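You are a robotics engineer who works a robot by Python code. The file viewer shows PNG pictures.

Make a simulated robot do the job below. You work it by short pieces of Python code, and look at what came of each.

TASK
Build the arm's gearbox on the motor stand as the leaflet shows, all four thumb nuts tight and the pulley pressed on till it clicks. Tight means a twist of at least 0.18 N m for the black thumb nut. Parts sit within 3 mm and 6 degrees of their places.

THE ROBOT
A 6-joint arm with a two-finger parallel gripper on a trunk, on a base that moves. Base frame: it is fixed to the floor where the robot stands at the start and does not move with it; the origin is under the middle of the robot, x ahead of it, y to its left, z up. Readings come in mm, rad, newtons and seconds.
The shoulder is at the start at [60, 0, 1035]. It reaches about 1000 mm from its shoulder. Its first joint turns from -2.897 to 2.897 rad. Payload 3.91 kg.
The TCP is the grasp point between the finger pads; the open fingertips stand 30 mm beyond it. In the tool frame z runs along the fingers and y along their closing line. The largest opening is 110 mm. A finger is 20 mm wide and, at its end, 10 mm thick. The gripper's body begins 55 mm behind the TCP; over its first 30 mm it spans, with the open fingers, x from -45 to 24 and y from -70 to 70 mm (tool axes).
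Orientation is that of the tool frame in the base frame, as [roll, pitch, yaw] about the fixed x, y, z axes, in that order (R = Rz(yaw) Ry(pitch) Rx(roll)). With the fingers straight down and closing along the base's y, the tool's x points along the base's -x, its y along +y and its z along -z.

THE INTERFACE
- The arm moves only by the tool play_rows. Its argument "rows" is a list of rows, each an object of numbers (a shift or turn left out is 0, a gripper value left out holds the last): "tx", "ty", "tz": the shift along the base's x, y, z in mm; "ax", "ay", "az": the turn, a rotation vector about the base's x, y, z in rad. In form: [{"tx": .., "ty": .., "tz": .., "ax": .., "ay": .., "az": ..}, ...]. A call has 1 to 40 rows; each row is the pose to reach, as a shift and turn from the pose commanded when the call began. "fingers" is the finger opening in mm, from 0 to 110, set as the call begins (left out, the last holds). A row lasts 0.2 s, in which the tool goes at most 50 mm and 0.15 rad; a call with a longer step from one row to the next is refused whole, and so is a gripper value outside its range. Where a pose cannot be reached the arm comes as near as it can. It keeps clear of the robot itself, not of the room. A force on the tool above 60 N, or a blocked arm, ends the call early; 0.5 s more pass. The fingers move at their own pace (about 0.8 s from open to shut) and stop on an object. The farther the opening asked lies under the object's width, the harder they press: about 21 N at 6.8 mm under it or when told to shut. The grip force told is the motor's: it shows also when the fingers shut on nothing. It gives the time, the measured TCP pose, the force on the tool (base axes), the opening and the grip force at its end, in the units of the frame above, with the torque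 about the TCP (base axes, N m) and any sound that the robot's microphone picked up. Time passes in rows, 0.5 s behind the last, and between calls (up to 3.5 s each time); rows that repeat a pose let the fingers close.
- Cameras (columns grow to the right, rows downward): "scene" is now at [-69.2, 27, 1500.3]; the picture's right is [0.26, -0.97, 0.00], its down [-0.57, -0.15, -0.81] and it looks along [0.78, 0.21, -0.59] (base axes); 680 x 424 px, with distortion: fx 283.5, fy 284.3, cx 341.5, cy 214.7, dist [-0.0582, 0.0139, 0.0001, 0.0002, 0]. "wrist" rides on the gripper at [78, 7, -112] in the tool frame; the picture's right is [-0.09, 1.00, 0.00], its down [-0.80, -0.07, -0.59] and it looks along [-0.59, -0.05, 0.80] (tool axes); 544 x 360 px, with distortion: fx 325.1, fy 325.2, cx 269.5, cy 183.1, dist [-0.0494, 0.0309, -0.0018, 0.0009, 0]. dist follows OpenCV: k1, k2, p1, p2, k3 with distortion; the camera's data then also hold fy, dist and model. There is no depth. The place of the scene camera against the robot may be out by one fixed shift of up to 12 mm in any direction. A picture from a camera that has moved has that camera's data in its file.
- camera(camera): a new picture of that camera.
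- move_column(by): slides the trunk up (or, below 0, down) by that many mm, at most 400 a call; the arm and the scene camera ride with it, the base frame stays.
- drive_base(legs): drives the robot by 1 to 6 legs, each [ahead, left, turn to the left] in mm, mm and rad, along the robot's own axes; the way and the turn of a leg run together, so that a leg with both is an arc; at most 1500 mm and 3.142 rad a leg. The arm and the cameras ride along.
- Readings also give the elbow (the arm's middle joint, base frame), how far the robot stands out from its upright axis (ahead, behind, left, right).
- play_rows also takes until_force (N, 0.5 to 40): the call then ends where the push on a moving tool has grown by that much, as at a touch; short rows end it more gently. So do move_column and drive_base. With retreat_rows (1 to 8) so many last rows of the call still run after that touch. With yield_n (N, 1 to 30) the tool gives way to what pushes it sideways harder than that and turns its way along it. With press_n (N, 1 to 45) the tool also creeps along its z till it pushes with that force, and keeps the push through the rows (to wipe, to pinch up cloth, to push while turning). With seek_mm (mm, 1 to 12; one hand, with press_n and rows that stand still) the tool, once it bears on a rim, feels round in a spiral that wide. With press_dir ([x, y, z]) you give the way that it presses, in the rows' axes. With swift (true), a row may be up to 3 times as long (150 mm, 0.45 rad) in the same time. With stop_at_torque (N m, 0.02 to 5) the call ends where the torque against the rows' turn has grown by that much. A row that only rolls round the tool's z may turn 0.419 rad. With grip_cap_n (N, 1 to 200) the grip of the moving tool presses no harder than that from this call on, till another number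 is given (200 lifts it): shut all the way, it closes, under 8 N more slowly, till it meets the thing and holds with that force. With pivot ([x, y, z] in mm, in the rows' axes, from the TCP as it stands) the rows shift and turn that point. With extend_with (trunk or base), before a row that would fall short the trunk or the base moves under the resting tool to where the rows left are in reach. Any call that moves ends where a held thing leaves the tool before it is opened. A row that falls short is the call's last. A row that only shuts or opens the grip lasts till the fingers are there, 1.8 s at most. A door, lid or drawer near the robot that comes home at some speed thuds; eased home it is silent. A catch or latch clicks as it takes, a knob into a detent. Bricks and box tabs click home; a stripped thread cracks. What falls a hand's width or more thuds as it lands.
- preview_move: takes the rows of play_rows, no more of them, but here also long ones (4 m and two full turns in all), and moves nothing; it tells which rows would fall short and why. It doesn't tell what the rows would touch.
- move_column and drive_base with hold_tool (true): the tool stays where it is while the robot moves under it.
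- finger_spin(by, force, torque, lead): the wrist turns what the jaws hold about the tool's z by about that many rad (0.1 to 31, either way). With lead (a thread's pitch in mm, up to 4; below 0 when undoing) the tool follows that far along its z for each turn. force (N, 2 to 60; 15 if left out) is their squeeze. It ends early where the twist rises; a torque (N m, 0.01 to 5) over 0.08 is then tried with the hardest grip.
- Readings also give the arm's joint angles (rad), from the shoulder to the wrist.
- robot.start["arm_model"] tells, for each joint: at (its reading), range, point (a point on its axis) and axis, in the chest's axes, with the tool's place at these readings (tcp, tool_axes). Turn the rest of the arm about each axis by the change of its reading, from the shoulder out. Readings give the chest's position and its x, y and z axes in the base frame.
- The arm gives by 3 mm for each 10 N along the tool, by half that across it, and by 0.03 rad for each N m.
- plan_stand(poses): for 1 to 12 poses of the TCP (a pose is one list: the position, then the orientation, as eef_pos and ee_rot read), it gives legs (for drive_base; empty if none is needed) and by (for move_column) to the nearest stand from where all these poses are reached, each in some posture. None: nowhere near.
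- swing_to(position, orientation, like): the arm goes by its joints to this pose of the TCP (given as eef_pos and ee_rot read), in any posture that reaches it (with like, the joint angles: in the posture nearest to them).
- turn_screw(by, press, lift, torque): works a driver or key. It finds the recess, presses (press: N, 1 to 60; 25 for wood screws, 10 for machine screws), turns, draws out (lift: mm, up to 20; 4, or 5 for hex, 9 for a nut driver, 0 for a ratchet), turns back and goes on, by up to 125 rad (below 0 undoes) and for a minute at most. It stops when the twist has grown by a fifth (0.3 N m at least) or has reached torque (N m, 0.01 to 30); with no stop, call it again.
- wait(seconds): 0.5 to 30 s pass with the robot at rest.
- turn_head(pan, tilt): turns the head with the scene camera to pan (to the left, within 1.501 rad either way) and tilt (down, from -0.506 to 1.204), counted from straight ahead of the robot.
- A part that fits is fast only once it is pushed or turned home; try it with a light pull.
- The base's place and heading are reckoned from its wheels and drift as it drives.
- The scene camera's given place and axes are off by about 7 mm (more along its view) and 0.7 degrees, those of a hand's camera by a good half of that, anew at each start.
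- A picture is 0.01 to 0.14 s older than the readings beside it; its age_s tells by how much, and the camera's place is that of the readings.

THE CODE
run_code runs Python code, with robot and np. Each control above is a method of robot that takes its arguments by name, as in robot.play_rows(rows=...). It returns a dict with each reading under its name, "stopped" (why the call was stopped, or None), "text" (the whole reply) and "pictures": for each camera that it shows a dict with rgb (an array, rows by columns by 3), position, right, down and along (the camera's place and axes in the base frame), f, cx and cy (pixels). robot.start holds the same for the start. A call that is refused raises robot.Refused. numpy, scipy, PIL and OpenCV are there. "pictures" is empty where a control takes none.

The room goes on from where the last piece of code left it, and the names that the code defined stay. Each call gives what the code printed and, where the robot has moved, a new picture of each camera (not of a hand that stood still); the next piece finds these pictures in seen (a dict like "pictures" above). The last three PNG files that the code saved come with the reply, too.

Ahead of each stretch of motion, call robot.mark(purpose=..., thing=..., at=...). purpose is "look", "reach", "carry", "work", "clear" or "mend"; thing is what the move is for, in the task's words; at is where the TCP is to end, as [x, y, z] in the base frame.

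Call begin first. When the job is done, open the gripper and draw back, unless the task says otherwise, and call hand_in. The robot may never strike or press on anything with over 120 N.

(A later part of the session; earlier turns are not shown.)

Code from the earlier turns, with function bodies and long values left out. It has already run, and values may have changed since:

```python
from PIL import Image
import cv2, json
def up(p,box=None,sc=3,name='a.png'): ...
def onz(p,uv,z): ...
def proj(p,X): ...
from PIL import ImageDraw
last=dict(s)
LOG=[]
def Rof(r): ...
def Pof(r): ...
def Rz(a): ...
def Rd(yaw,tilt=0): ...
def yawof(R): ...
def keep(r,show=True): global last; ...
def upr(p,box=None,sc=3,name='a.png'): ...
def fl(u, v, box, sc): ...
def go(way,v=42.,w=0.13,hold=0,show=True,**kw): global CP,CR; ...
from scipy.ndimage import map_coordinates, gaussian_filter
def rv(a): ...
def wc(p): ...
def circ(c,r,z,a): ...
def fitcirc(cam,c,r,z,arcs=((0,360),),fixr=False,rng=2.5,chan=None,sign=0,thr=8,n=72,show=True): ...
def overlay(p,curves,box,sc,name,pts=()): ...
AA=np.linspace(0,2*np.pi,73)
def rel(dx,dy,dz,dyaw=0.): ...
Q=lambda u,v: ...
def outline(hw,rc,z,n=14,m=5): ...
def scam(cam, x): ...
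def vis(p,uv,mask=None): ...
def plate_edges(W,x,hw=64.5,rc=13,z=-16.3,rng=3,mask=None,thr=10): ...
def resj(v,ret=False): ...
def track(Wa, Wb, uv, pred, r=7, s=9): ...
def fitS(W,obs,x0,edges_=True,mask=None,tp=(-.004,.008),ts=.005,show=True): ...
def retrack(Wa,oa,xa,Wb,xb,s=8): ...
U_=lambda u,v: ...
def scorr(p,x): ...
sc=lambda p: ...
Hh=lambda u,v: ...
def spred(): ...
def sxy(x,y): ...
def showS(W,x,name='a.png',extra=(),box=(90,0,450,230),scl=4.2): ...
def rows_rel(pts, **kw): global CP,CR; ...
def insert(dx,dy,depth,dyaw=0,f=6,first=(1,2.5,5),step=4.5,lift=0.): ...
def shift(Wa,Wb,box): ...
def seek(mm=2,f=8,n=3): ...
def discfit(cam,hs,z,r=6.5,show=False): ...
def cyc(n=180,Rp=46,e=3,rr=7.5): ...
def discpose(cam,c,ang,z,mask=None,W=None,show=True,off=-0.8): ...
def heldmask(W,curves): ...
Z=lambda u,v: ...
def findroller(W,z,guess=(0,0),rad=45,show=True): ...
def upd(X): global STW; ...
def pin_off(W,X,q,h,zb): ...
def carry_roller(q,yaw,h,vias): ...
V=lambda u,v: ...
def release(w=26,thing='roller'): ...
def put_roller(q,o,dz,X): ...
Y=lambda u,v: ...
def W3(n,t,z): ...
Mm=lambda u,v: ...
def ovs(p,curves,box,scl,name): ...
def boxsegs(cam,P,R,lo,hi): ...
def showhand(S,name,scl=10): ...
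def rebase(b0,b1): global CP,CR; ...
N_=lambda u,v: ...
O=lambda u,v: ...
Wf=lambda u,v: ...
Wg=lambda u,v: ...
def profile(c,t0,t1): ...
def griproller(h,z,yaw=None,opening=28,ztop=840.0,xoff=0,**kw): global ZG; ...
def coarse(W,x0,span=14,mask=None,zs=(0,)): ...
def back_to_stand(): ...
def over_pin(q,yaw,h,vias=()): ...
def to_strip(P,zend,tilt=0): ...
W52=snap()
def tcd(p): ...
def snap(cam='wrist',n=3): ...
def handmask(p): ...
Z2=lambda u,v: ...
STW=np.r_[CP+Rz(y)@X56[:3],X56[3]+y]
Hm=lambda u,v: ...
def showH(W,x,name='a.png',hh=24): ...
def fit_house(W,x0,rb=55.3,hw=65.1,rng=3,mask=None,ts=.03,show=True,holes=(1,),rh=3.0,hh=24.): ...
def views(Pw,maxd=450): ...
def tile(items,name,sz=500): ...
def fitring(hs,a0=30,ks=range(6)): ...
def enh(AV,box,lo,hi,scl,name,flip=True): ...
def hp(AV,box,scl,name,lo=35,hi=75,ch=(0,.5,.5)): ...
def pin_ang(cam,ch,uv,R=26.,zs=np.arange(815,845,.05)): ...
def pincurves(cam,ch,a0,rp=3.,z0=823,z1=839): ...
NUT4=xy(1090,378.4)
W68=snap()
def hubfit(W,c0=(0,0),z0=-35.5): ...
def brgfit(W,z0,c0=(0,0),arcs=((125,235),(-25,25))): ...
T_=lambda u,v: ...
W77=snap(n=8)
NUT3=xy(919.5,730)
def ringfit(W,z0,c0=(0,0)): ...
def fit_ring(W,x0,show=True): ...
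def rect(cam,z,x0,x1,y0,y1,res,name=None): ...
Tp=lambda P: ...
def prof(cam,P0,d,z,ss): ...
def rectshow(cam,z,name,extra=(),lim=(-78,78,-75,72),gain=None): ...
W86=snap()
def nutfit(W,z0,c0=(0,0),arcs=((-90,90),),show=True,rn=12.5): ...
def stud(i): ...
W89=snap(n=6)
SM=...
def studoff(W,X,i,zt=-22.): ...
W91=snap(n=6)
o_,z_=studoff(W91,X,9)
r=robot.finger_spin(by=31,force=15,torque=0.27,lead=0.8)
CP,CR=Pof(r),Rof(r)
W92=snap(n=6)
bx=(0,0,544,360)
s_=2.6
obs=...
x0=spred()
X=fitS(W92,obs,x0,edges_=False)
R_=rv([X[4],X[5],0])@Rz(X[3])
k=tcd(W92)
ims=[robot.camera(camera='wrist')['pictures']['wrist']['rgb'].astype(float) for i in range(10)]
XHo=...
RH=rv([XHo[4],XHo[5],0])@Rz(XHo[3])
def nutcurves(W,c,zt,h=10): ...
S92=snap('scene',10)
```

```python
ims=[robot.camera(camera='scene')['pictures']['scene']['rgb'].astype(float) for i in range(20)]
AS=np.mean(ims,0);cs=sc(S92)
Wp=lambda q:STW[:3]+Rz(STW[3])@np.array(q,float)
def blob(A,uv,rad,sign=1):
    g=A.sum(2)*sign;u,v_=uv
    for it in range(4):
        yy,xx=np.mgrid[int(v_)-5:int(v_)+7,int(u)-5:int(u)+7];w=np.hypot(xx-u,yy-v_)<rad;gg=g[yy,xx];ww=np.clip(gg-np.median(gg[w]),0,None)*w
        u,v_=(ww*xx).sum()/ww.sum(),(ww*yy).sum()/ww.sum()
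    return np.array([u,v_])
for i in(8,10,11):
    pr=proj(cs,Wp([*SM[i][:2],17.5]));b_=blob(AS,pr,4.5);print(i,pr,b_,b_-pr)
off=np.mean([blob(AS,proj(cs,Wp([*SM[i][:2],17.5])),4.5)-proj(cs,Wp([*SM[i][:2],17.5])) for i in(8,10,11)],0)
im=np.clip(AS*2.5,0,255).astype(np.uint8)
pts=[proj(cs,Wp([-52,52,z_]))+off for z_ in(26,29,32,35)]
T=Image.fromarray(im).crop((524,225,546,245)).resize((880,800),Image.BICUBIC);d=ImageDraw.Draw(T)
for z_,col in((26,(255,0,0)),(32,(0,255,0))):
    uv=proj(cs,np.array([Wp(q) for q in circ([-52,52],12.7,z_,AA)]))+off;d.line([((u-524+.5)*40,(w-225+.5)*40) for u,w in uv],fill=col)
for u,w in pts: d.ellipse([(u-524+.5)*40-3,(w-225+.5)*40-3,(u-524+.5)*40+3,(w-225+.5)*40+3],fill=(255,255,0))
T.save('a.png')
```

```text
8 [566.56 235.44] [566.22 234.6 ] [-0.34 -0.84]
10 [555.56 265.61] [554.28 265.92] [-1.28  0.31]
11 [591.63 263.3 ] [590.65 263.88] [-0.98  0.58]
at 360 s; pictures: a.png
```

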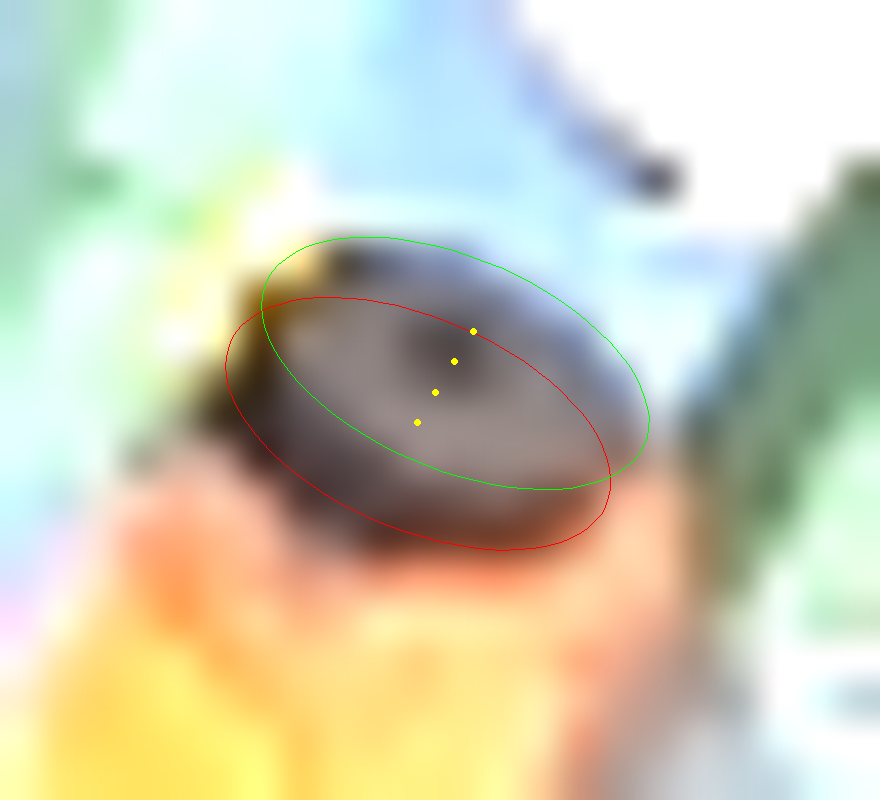

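```python
def roll(ang,dz=0.,step=.41,hold=0,**kw):
    # turn about the upright by ang (clockwise from above is positive)
    global CP,CR
    n=int(np.ceil(abs(ang)/step));rows=[dict(az=-ang*(i+1)/n,tz=dz*(i+1)/n) for i in range(n)];rows+=[rows[-1]]*hold
    r=robot.play_rows(rows=rows,**kw)
    if r['stopped'] is None and 'press_n' not in kw: CP=CP+[0,0,dz];CR=Rz(-ang)@CR
    else: CP,CR=Pof(r),Rof(r)
    keep(r);print('   j7',r['joint angles'][-1],'t',r['time']);return r
robot.mark(purpose='work',thing='black thumb nut',at=CP.tolist())
roll(-5.4)
W93=snap(n=6);upr(W93,None,2.6,'a.png')
```

```text
pos [764.4 240.1 948.4] yaw 2.460 z [  -15.     4. -1000.] F [-0.3, -1.0, -0.6] T [0.02, 0.01, 0.01] w 40.0 g 0.1 stop None
   > joints allow a turn about the tool's z of: [5.76, -0.175]
   j7 -2.763 t 363.1
at 363 s; pictures: scene, wrist, a.png
```

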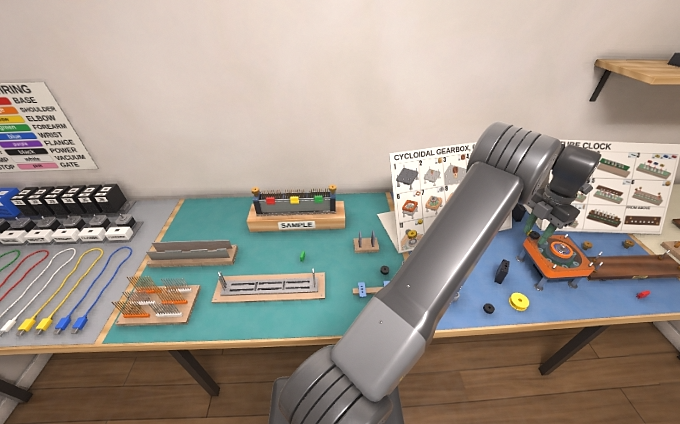

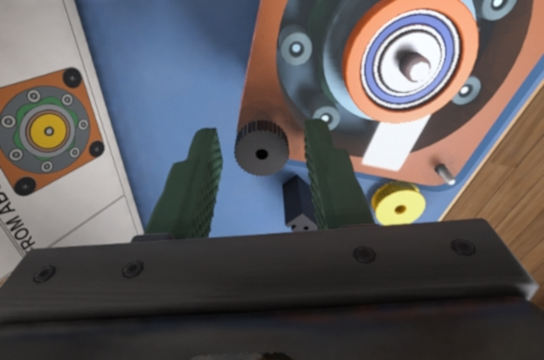

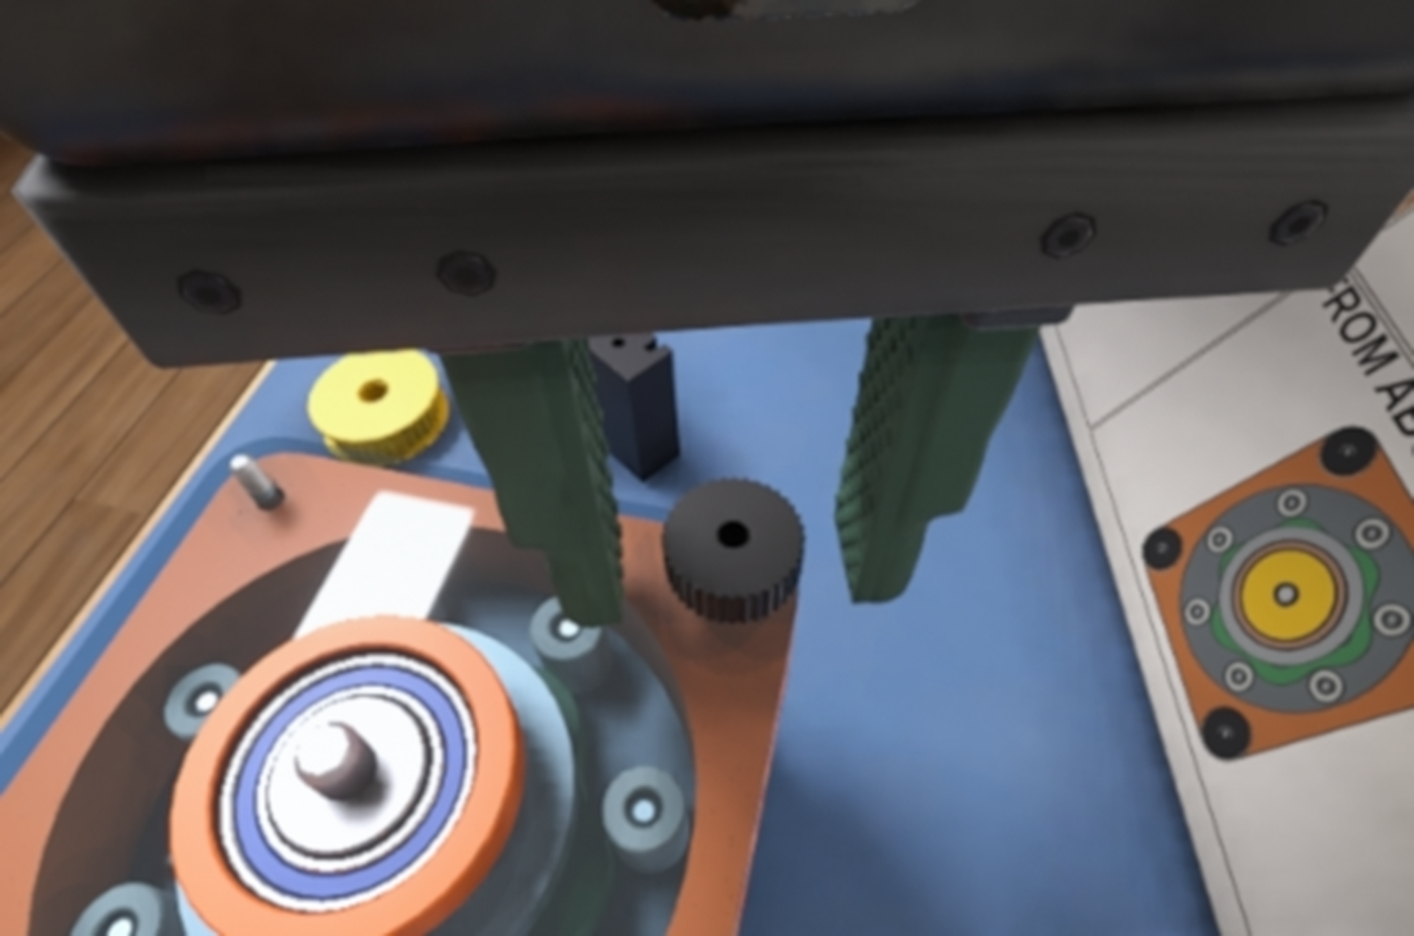

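```python
go([rel(0,0,0)],fingers=0)
W94=snap(n=6);nutfit(W94,-18.3,arcs=((-40,40),))
roll(5.4,step=.3,press_n=6,stop_at_torque=.25)
W95=snap(n=6);nutfit(W95,-18.3,arcs=((-40,40),));upr(W95,None,2.6,'a.png')
```

```text
pos [764.5 240.2 948.2] yaw 2.460 z [  -16.     2. -1000.] F [0.1, -0.5, -1.0] T [0.0, 0.01, 0.03] w 24.5 g 20.8 stop None
   > mean force: [-0.01, 0.08, -0.01]
   > joints allow a turn about the tool's z of: [5.76, -0.175]
   meas-cmd [-0.1 -0.3 -0.3] [-2.  4.  3.]
circ c [0.09 0.29] r 2.72 z -18.3 n 36/36 rms 0.04
circ c [0.05 0.38] r 12.22 z -18.3 n 16/16 rms 0.05
pos [764.5 240.6 946.9] yaw -2.942 z [   -3.    -6. -1000.] F [0.4, -0.5, 5.5] T [-0.01, 0.04, 0.01] w 24.5 g 20.8 stop None
   > joints allow a turn about the tool's z of: [0.349, -5.585]
   j7 2.642 t 368.2
circ c [0.09 0.25] r 2.82 z -18.3 n 36/36 rms 0.07
Traceback (most recent call last):
  File "code160", line 8, in nutfit
    cc,rr,_=fitcirc(k,ch_,rn,z0,chan=(1,-.6,-.4),sign=-1,rng=2,show=show,arcs=arcs,thr=3)
            ~~~~~~~^^^^^^^^^^^^^^^^^^^^^^^^^^^^^^^^^^^^^^^^^^^^^^^^^^^^^^^^^^^^^^^^^^^^^^
  File "code21", line 31, in fitcirc
    ok=m>thr;Q=onz(cam,e[ok],z)[:,:2]
               ~~~^^^^^^^^^^^^^
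  File "code2", line 15, in onz
    v=ray(p,uv); o=np.array(p['position'],float)
  File "code2", line 10, in ray
    n=cv2.undistortPointsIter(np.array(uv,float).reshape(-1,1,2),K,d,None,None,(3,50,1e-9)).reshape(-1,2)
      ~~~~~~~~~~~~~~~~~~~~~~~^^^^^^^^^^^^^^^^^^^^^^^^^^^^^^^^^^^^^^^^^^^^^^^^^^^^^^^^^^^^^^
cv2.error: OpenCV(4.12.0) /io/opencv/modules/calib3d/src/undistort.dispatch.cpp:347: error: (-215:Assertion failed) CV_IS_MAT(_src) && CV_IS_MAT(_dst) && (_src->rows == 1 || _src->cols == 1) && (_dst->rows == 1 || _dst->cols == 1) && _src->cols + _src->rows - 1 == _dst->rows + _dst->cols - 1 && (CV_MAT_TYPE(_src->type) == CV_32FC2 || CV_MAT_TYPE(_src->type) == CV_64FC2) && (CV_MAT_TYPE(_dst->type) == CV_32FC2 || CV_MAT_TYPE(_dst->type) == CV_64FC2) in function 'cvUndistortPointsInternal'
at 368 s; pictures: scene, wrist
```

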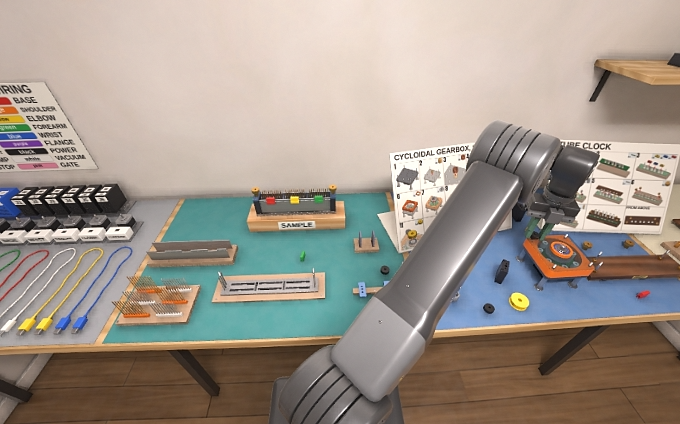

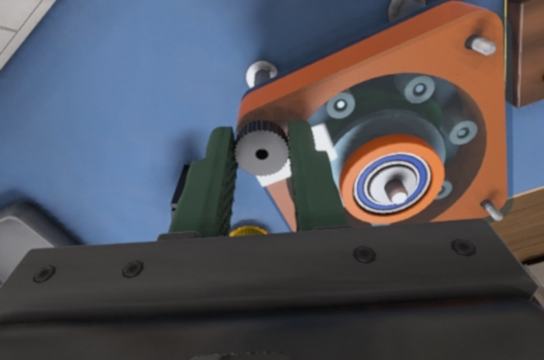

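```python
def track(Wa,Wb,uvs,h=7):
    out=[]
    A=Wa['rgb'].astype(np.float32).mean(2);B=Wb['rgb'].astype(np.float32).mean(2)
    p1,st,err=cv2.calcOpticalFlowPyrLK(cv2.normalize(A,None,0,255,cv2.NORM_MINMAX).astype(np.uint8),cv2.normalize(B,None,0,255,cv2.NORM_MINMAX).astype(np.uint8),np.array(uvs,np.float32).reshape(-1,1,2),None,winSize=(2*h+1,2*h+1),maxLevel=1)
    return p1.reshape(-1,2)
bx=(0,0,544,360);s_=2.6
obs={2:fl(528,667,bx,s_),1:fl(323,709,bx,s_),0:fl(211,595,bx,s_),8:fl(138,816,bx,s_),11:fl(115,377,bx,s_),12:fl(377,425,bx,s_)}
Xa=fitS(W92,obs,spred(),edges_=False)
ob2=dict(zip(obs,track(W92,W95,list(obs.values()))))
Xb=fitS(W95,ob2,Xa,edges_=False)
for Wk,X_ in((W92,Xa),(W95,Xb)):
    print(X_[:3]+rv([X_[4],X_[5],0])@Rz(X_[3])@SM[9])
    XHo=fit_house(Wk,np.r_[X_[:2],X_[2]+7.9,X_[3]],holes=(0,),mask=heldmask(Wk,[circ([0,0],14,-18,AA),circ([0,0],14,-34,AA)]),ts=.01)
    RH=rv([XHo[4],XHo[5],0])@Rz(XHo[3]);print(XHo[:3]+RH@(SM[9]-[-.6,0,7.9]))
    fitcirc(tcd(Wk),(0,.3),2.7,-18.3,chan=(1,1,1),sign=1,rng=2)
print(last['text'])
```

```text
stand [ 30.04  66.9  -50.59] mrad [1926.5   -4.1   10.3] pts [ 0.1 -1.1 -0.1 -1.1 -0.4 -0.7 -0.2  1.2  0.1  1.1  0.8  0.3] edges 0
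stand [ 30.78  66.52 -49.95] mrad [1919.2   -4.6    9.3] pts [ 0.1 -0.9 -0.  -1.1 -0.2 -0.8 -0.2  1.6  0.1  0.6  0.5  0.4] edges 0
[ -0.36   0.14 -27.9 ]
housing [ 30.42  66.43 -42.61] mrad [1931.8   -6.5   16.4] [(0, 21, -0.02, 0.21), (1, 36, 0.05, 0.06), (2, 11, -0.06, 0.28), (3, 13, 0.2, 0.33), (4, 26, -0.08, 0.09)] sd [0.03 0.06 0.1  0.97 1.54 1.91]
[  0.16   0.08 -27.48]
circ c [0.11 0.35] r 2.82 z -18.3 n 72/72 rms 0.06
[ -0.14  -0.   -27.26]
housing [ 31.03  65.99 -41.51] mrad [1920.7  -11.2    5.4] [(0, 21, -0.08, 0.18), (1, 35, 0.08, 0.13), (2, 11, 0.09, 0.34), (3, 17, 0.18, 0.21), (4, 27, -0.13, 0.13)] sd [0.04 0.06 0.11 0.9  1.55 1.58]
[ -0.12   0.05 -26.4 ]
circ c [0.09 0.25] r 2.82 z -18.3 n 72/72 rms 0.07
time: 368.2
eef_pos: [764.5, 240.6, 946.9]
ee_rot: [3.136, 0.004, 0.2]
wrist_force: [0.4, -0.5, 5.5]
torque: [-0.01, 0.04, 0.01]
width: 24.5
finger_force: 20.8
joint angles: [0.853, 1.11, 0.0, 0.653, -0.01, 1.377, 2.642]
elbow: [452.9, 408.7, 1272.2]
joints allow a turn about the tool's z of: [0.349, -5.585]
trunk travel left (down, up): [-450.0, 90.0]
robot x, y, heading: [52.8, 483.7, 0.551]
stands out: [577.0, 280.0, 280.0, 639.0]
chest position: [57.5, 482.9, 1035.2]
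chest axes: [[0.8518, 0.5239, -0.0009], [-0.5239, 0.8518, 0.0017], [0.0016, -0.001, 1.0]]
head pan, tilt: [-0.051, 0.719]
at 368 s; pictures: none, as the robot has not moved
```

```python
def stroke(ang,dz=0.,step=.41,fingers=None,**kw):
    global CP,CR
    n=int(np.ceil(abs(ang)/step));rows=([dict(tz=0.)] if fingers is not None else [])+[dict(az=-ang*(i+1)/n,tz=dz*(i+1)/n) for i in range(n)]
    if fingers is not None: kw['fingers']=fingers
    r=robot.play_rows(rows=rows,**kw)
    if r['stopped'] is None and 'press_n' not in kw: CP=CP+[0,0,dz];CR=Rz(-ang)@CR
    else: CP,CR=Pof(r),Rof(r)
    keep(r,False);print('pos',Pof(r),'yaw %.3f'%yawof(Rof(r)),'F',r['wrist_force'],'T',r['torque'],'w',r['width'],r['finger_force'],'j7',r['joint angles'][-1],'t',r['time'],r['stopped'],[l for l in r['text'].split('\n') if 'sound' in l or 'heard' in l]);return r
def holez(W):
    k=tcd(W);uv=proj(k,[0,.25,-20]);g=gaussian_filter(W['rgb'].astype(float).sum(2),2.0);u,v_=int(uv[0]),int(uv[1]);sub=g[v_-11:v_+12,u-11:u+12];i,j=np.unravel_index(sub.argmin(),sub.shape)
    c_,r_,_=fitcirc(k,onz(k,(u-11+j,v_-11+i),-20),2.7,-20,chan=(1,1,1),sign=1,rng=2,show=False)
    o=k['position'];z_=o[2]+(-20-o[2])*(0.1-o[0])/(c_[0]-o[0]);print('   nut top in hand %.2f (hole %s)'%(z_,c_));return z_
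CP=CP-[0,0,1.7]
stroke(-5.5,dz=4.7,fingers=33);holez(snap())
stroke(5.5,dz=-.7,step=.33,fingers=21,stop_at_torque=.12);holez(snap())
stroke(-5.5,fingers=33);holez(snap())
```

```text
pos [764.3 239.8 948.3] yaw 2.558 F [0.1, 0.1, 0.1] T [0.01, -0.01, 0.0] w 32.8 0.0 j7 -2.861 t 372.3 None []
   nut top in hand -21.32 (hole [-0.68  0.43])
pos [763.  241.3 948.8] yaw 1.809 F [-1.1, -1.1, 1.2] T [-0.02, -0.12, -0.09] w 25.1 11.0 j7 -2.112 t 374.2 stopped in row 5: the torque grew by the amount asked; the commanded pose is now the measured one []
   nut top in hand -21.57 (hole [-0.83  0.25])
pos [764.8 242.8 947.1] yaw 2.715 F [0.7, -0.2, -0.1] T [-0.02, -0.01, -0.03] w 32.8 0.0 j7 -3.011 t 375.9 None []
   nut top in hand -20.61 (hole [-0.26  2.48])
at 376 s; pictures: scene, wrist
```

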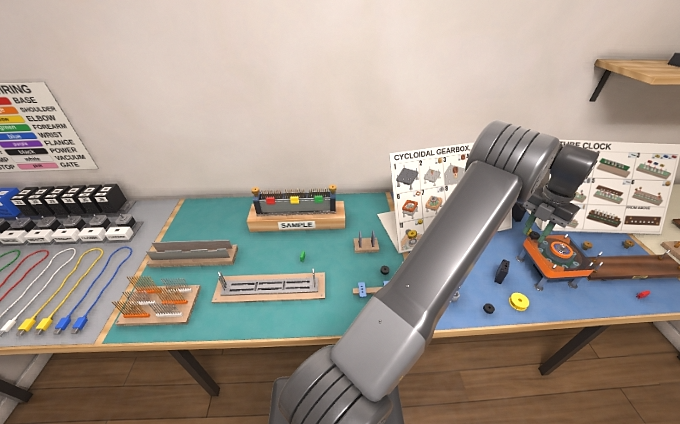

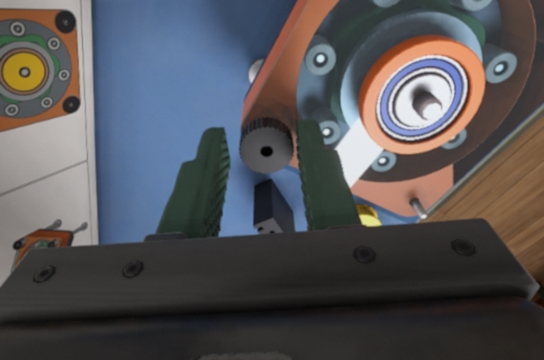

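```python
print(last['text'])
CP,CR=Pof(last),Rof(last)
W96=snap(n=8);upr(W96,(220,0,544,230),4.5,'a.png')
S96=snap('scene',16)
T=Image.fromarray(np.clip(S96['rgb']*2.0,0,255).astype(np.uint8)).crop((520,220,552,250)).resize((960,900),Image.BICUBIC);T.save('b.png')
print(len(LOG))
```

```text
time: 375.9
eef_pos: [764.8, 242.8, 947.1]
ee_rot: [3.132, 0.009, -0.427]
wrist_force: [0.7, -0.2, -0.1]
torque: [-0.02, -0.01, -0.03]
width: 32.8
finger_force: 0.0
joint angles: [0.85, 1.112, 0.0, 0.646, -0.01, 1.391, -3.011]
elbow: [453.1, 410.3, 1270.0]
out of reach, approached as far as the arm can: row 4 (row 4: joint 6 at its end (1 is at the shoulder); short by 2.0 mm and 0.279 rad)
joints allow a turn about the tool's z of: [5.934, 0.0]
trunk travel left (down, up): [-450.0, 90.0]
robot x, y, heading: [52.8, 483.7, 0.551]
stands out: [580.0, 280.0, 280.0, 672.0]
chest position: [58.0, 482.7, 1035.2]
chest axes: [[0.8518, 0.5239, -0.0012], [-0.5239, 0.8518, 0.0021], [0.0021, -0.0012, 1.0]]
head pan, tilt: [-0.051, 0.719]
150
at 376 s; pictures: a.png, b.png
```

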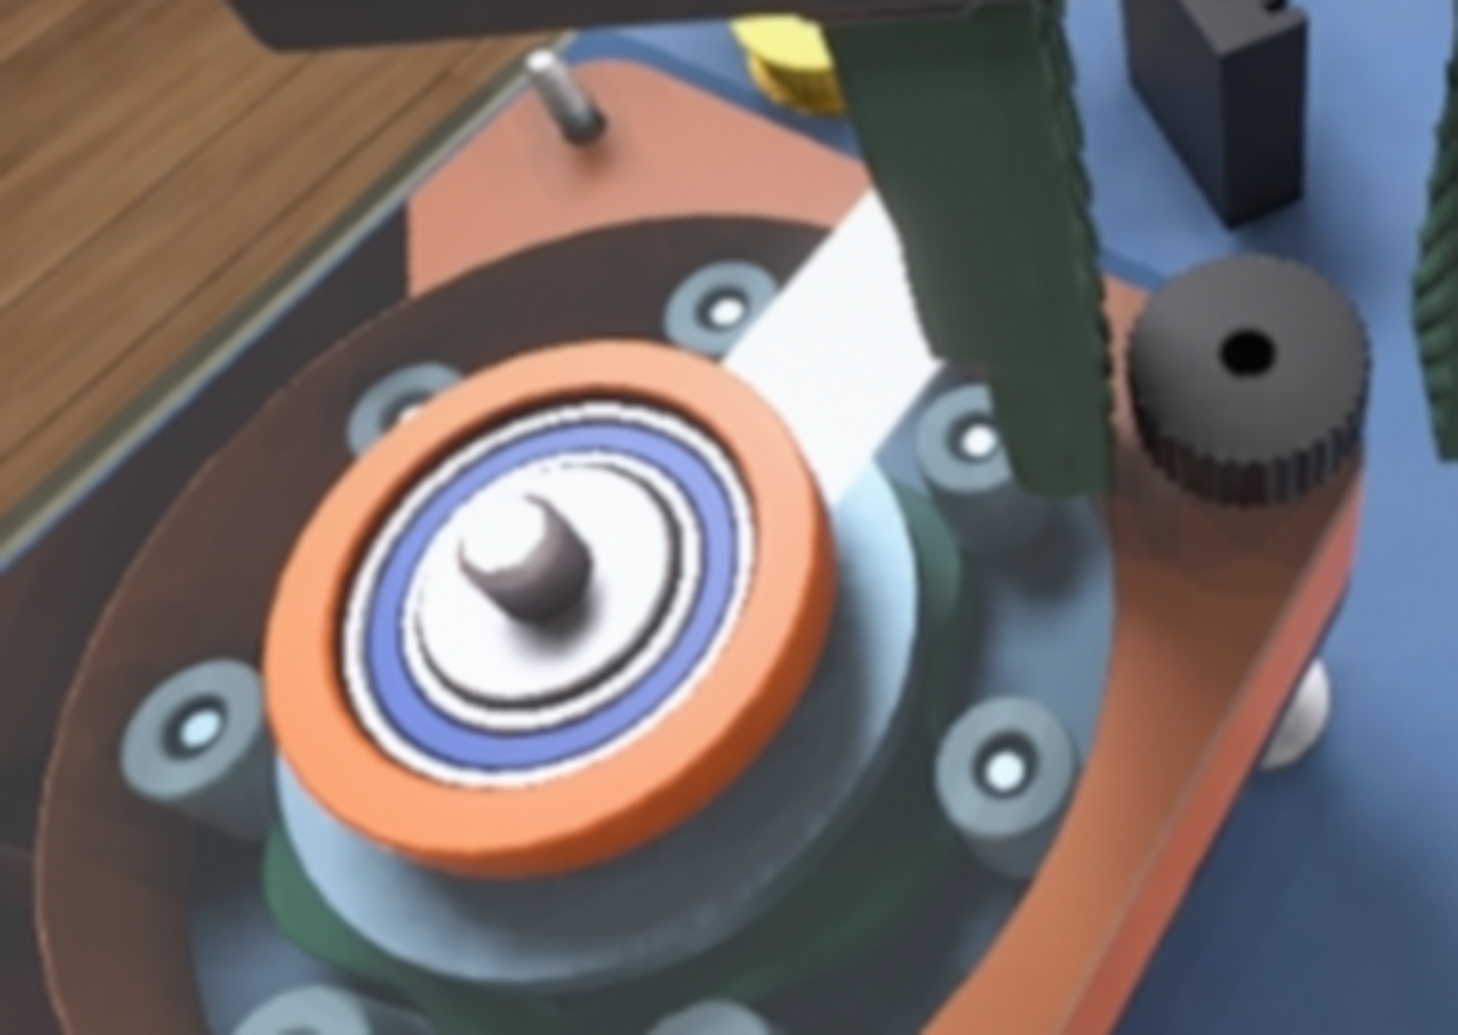

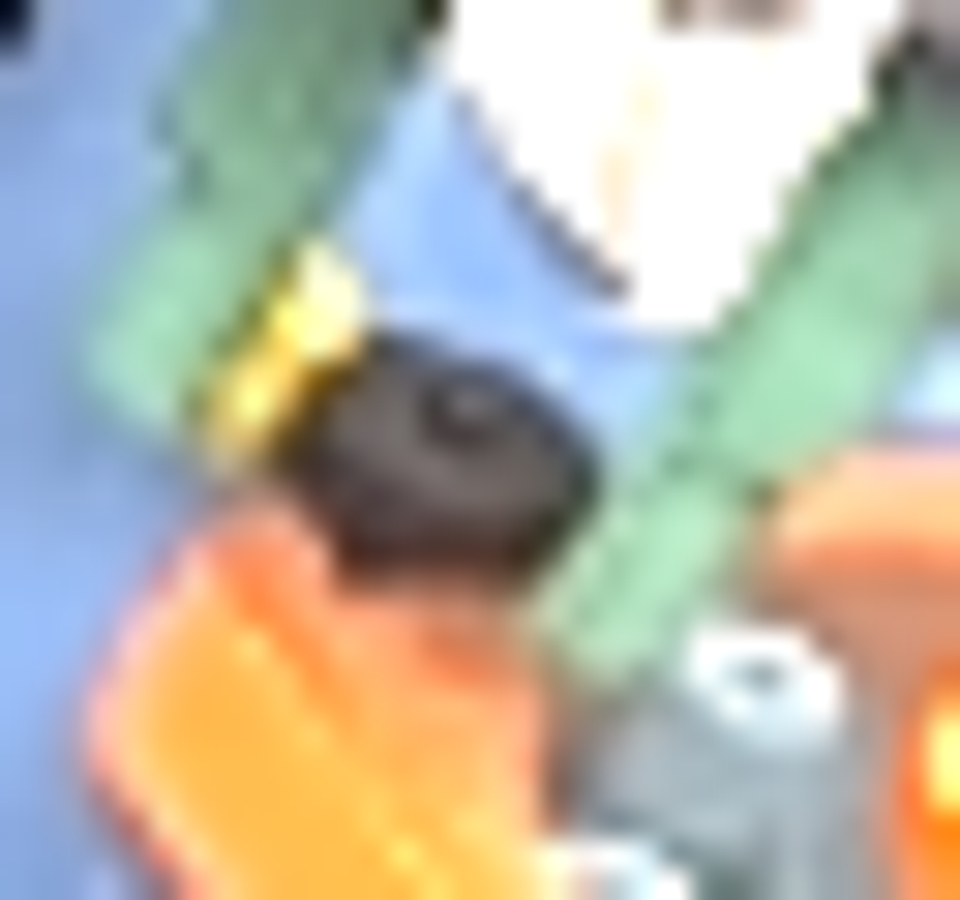

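```python
bx=(220,0,544,230);s_=4.5
obs={2:fl(1005,771,bx,s_),3:fl(978,440,bx,s_),4:fl(727,312,bx,s_),6:fl(199,729,bx,s_),10:fl(541,62,bx,s_),12:fl(503,532,bx,s_)}
X=fitS(W96,obs,spred(),edges_=False,ts=.02)
def nutz(W,X,i):
    k=tcd(W);uv=proj(k,[0,.25,-20]);g=gaussian_filter(W['rgb'].astype(float).sum(2),2.0);u,v_=int(uv[0]),int(uv[1]);sub=g[v_-11:v_+12,u-11:u+12];a_,b_=np.unravel_index(sub.argmin(),sub.shape)
    c_,r_,_=fitcirc(k,onz(k,(u-11+b_,v_-11+a_),-20),2.7,-20,chan=(1,1,1),sign=1,rng=2,show=False)
    uv=proj(k,np.r_[c_,-20]);cs_=scam(k,X);zs=np.arange(20,40,.05);d=[np.linalg.norm(onz(cs_,uv,z_)[:2]-SM[i][:2]) for z_ in zs];j=np.argmin(d);print('nut top at %.2f, miss %.2f'%(zs[j],d[j]));return zs[j]
nutz(W96,X,9);nutz(W92,Xa,9);nutz(W95,Xb,9)
print(X[:3]+rv([X[4],X[5],0])@Rz(X[3])@SM[9])
XHo=fit_house(W96,np.r_[X[:2],X[2]+7.9,X[3]],holes=(2,),mask=heldmask(W96,[circ([0,2],14,-18,AA),circ([0,2],14,-34,AA)]),ts=.01)
XS2=XHo.copy();XS2[:3]-=rv([XHo[4],XHo[5],0])@Rz(XHo[3])@[-.6,0,7.9];nutz(W96,XS2,9)
tile([(W89,(520,200),28),(W93,(50,130),55)],'a.png',700)
```

```text
stand [-15.06  74.18 -51.07] mrad [-3725.6    -4.1     6.3] pts [-0.3  0.   0.  -0.5  0.2 -0.2 -0.1  0.1  0.1  0.1  0.1  0.1] edges 0
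nut top at 30.70, miss 0.22
nut top at 32.25, miss 0.21
nut top at 31.25, miss 0.23
[ -0.21   2.22 -28.77]
housing [-14.5   73.66 -42.8 ] mrad [-3724.6   -24.4    11.3] [(0, 14, 0.09, 0.12), (1, 18, 0.31, 0.31), (2, 16, -0.04, 0.33), (3, 4, 1.24, 1.33), (4, 14, 0.14, 0.2)] sd [0.1  0.08 0.21 1.8  2.24 2.96]
nut top at 28.65, miss 0.03
at 376 s; pictures: a.png
```

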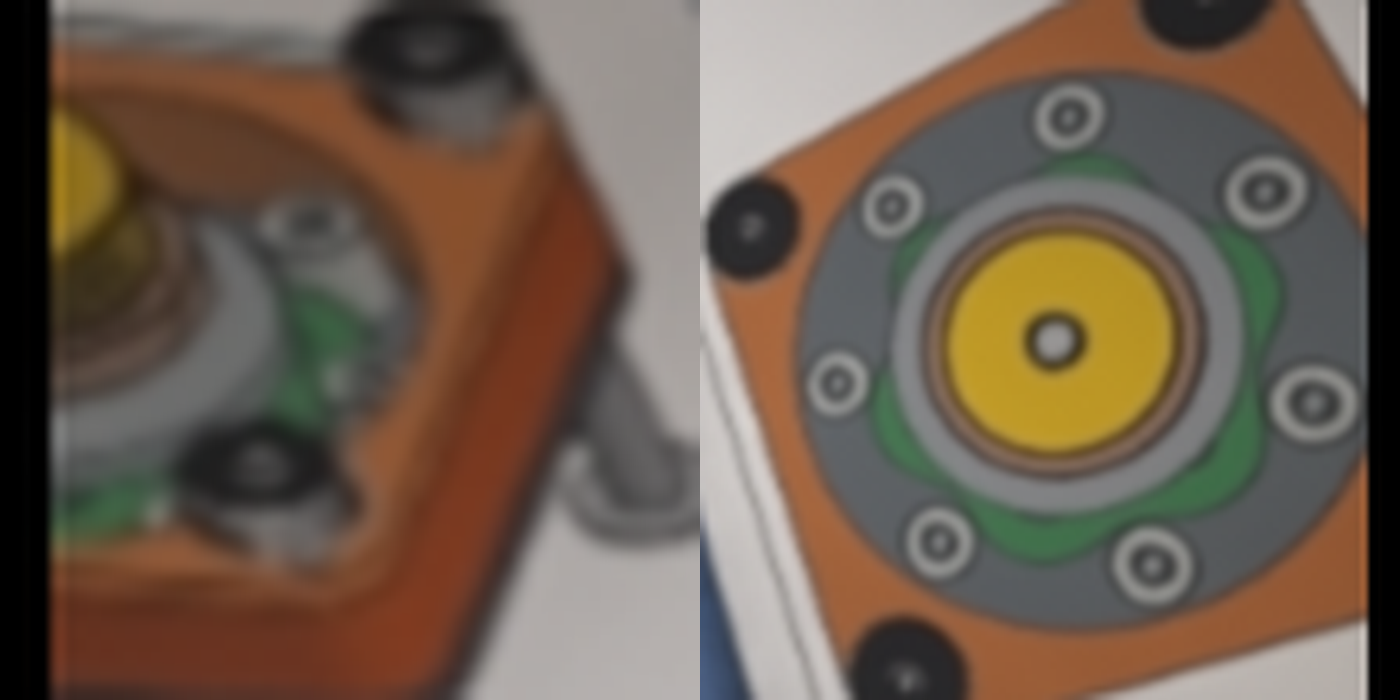

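```python
print(robot.preview_move(rows=[dict(tz=0.01)])['text'])
print(robot.preview_move(rows=[dict(az=-.1),dict(az=-.2),dict(az=-.3)])['text'])
```

```text
every row is in reach
every row is in reach
at 376 s; pictures: scene, wrist
```

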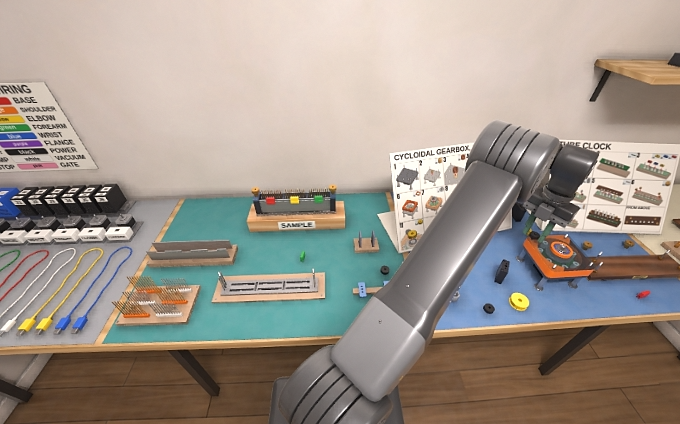

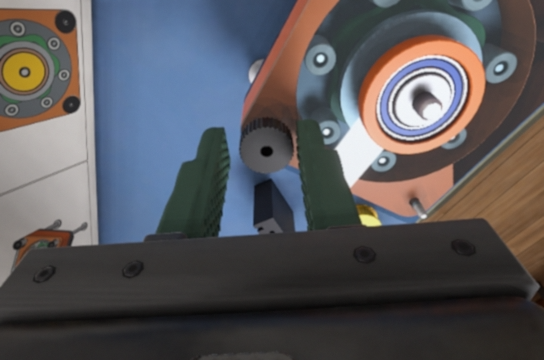

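```python
y=yawof(CR);print(CR[:,2]*1000)
nutw=CP+CR@Rd(0).T@np.array([-.3,2.2,-24.])   # the nut's middle
zax=np.array([-.002,-.002,-1]);zax/=np.linalg.norm(zax)
Rn=rv(np.cross(Rd(0)[:,2],zax))@Rd(y-.14)
Pn=nutw-Rn@Rd(0).T@np.array([0,0,-25.2]);print(Pn-CP)
go([(Pn,Rn)])
W97=snap(n=4);holez(W97)
```

```text
[ -12.16   -5.   -999.91]
[-0.88 -2.2   1.22]
pos [764.1 240.1 949.3] yaw 2.574 z [   -9.    -1. -1000.] F [0.2, 0.1, -0.2] T [0.01, -0.02, 0.02] w 32.8 g 0.1 stop None
   > joints allow a turn about the tool's z of: [5.76, 0.0]
   meas-cmd [ 0.18 -0.5   0.98] [ 1.  7. -1.]
   nut top in hand -23.05 (hole [-1.68  0.64])
at 377 s; pictures: scene, wrist
```

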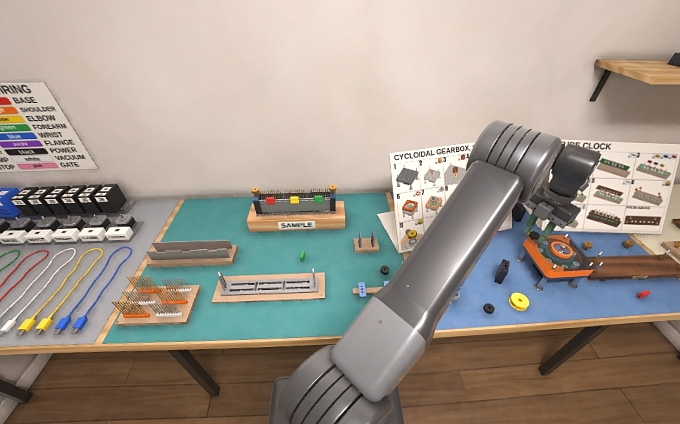

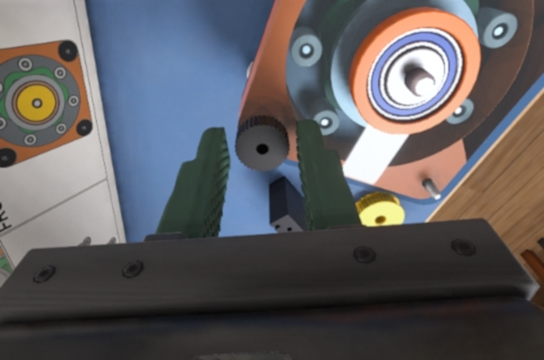

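```python
r=robot.finger_spin(by=31,force=15,torque=0.27,lead=0.8);keep(r);CP,CR=Pof(r),Rof(r)
W98=snap(n=6);holez(W98);upr(W98,None,2.6,'a.png')
```

```text
pos [763.7 241.2 951. ] yaw -0.361 z [  -11.     1. -1000.] F [0.3, -0.5, -0.4] T [0.0, 0.0, 0.0] w 39.4 g 0.1 stop the twist at the wrist rose to the torque asked for
   > mean force: [0.05, 0.0, 0.26]
   > fingers rolled: 5.934
   > strokes: 4
   > stopped: the twist at the wrist rose to the torque asked for
   nut top in hand -21.98 (hole [-1.07  0.34])
at 405 s; pictures: scene, wrist, a.png
```

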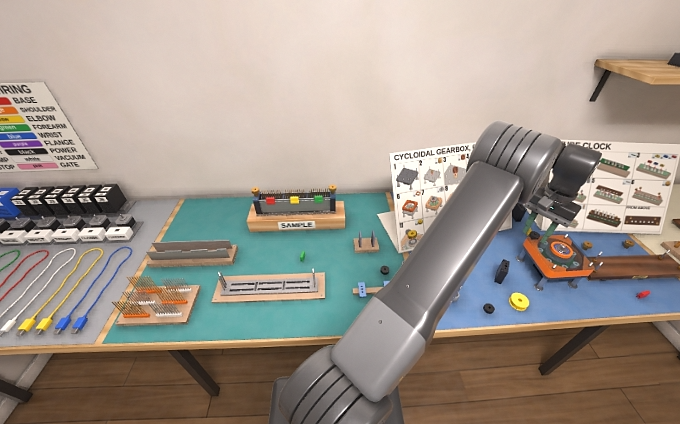

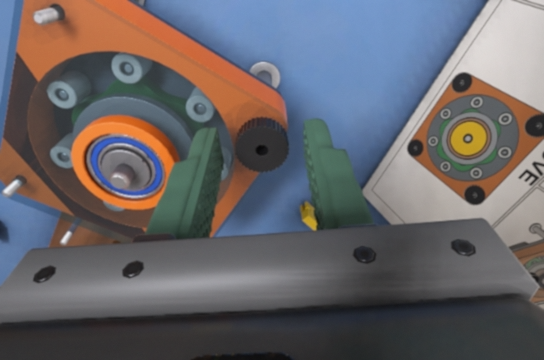

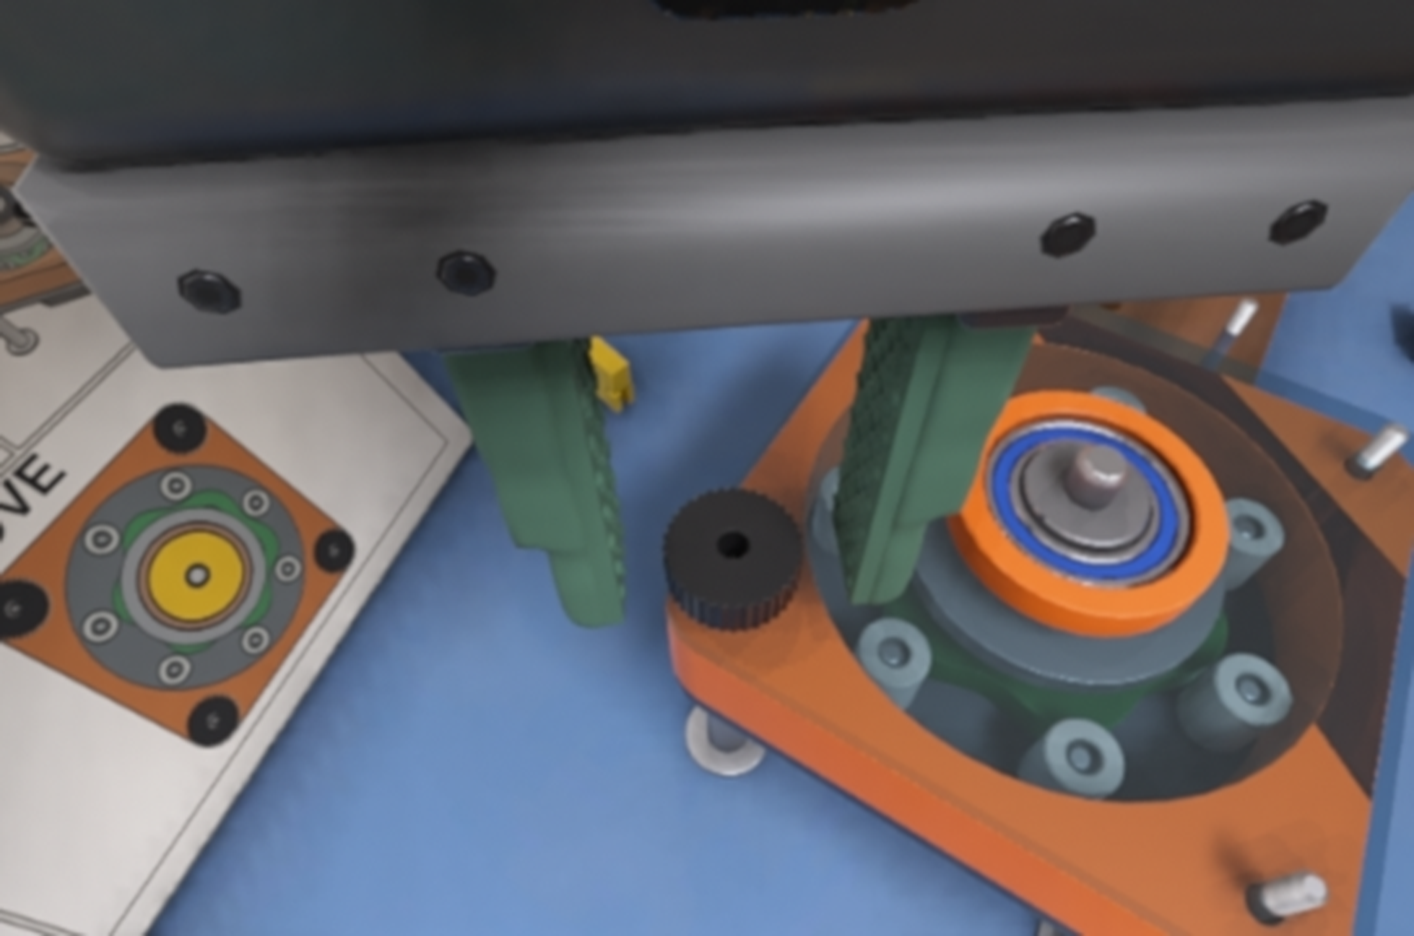

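```python
print(last['text'])
bx=(0,0,544,360);s_=2.6
obs={3:fl(893,652,bx,s_),4:fl(1080,757,bx,s_),5:fl(1249,690,bx,s_),6:fl(1249,527,bx,s_),10:fl(1313,888,bx,s_),11:fl(1397,432,bx,s_),12:fl(1101,458,bx,s_)}
X=fitS(W98,obs,spred(),edges_=False,ts=.02);X98=X;nutz(W98,X,9)
al=[]
for nm,q in dict(n1=W3(613,-20,830),n2=W3(748,230,830),n3=np.r_[NUT3,830],n4=np.r_[NUT4,830]).items():
    for kk,uv,d in views(q,520):
        c=wc(globals()[kk]);v_=q-c['position'];al.append((round(np.degrees(np.arccos(-v_[2]/np.linalg.norm(v_)))),nm,kk,uv,d))
al.sort(key=lambda a:-a[0]);print(al[:12])
```

```text
time: 404.9
eef_pos: [763.7, 241.2, 951.0]
ee_rot: [-3.139, -0.011, 2.781]
wrist_force: [0.3, -0.5, -0.4]
mean force: [0.05, 0.0, 0.26]
torque: [0.0, 0.0, 0.0]
width: 39.4
finger_force: 0.1
joint angles: [0.855, 1.112, 0.0, 0.637, -0.002, 1.401, 0.056]
elbow: [455.2, 406.1, 1270.6]
trunk travel left (down, up): [-450.0, 90.0]
robot x, y, heading: [52.8, 483.7, 0.551]
stands out: [577.0, 280.0, 280.0, 633.0]
chest position: [57.9, 482.7, 1035.2]
chest axes: [[0.8518, 0.5239, -0.0012], [-0.5239, 0.8518, 0.002], [0.0021, -0.0011, 1.0]]
head pan, tilt: [-0.051, 0.719]
fingers rolled: 5.934
strokes: 4
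stopped: the twist at the wrist rose to the torque asked for
stand [ 10.25 -72.69 -52.07] mrad [-656.2   -2.    -2.9] pts [ 1.1 -0.1  0.2  0.  -0.1  0.   1.2 -0.9 -0.1  0.7 -0.4  0.4 -2.6 -0.7] edges 0
nut top at 29.30, miss 0.19
[(52, 'n3', 'W77', array([505., 207.]), 288), (47, 'n4', 'W52', array([ 52., 174.]), 248), (45, 'n3', 'W45', array([514., 127.]), 517), (41, 'n4', 'W67', array([430., 161.]), 209), (41, 'n4', 'W68', array([428., 162.]), 210), (38, 'n4', 'W48', array([140., 159.]), 212), (37, 'n4', 'W66', array([411., 140.]), 234), (36, 'n1', 'W33', array([163., 158.]), 209), (36, 'n1', 'W34', array([144., 151.]), 179), (30, 'n2', 'W45', array([74., 22.]), 423), (30, 'n4', 'W47', array([168., 118.]), 260), (29, 'n3', 'W87', array([260., 141.]), 157)]
at 405 s; pictures: none, as the robot has not moved
```

```python
def gam(p,g=.55): return {'rgb':(255*(p['rgb']/255.)**g).astype(np.uint8)}
tile([(gam(W77),(507,208),28),(gam(W52),(48,176),32),(gam(W68),(430,162),34)],'a.png',500)
# bench height near the cover and nut, from feet of things seen in two views
upr(W77,(440,0,544,240),6,'b.png');upr(W86,(0,0,200,260),5,'c.png')
```

```text
at 405 s; pictures: a.png, b.png, c.png
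```

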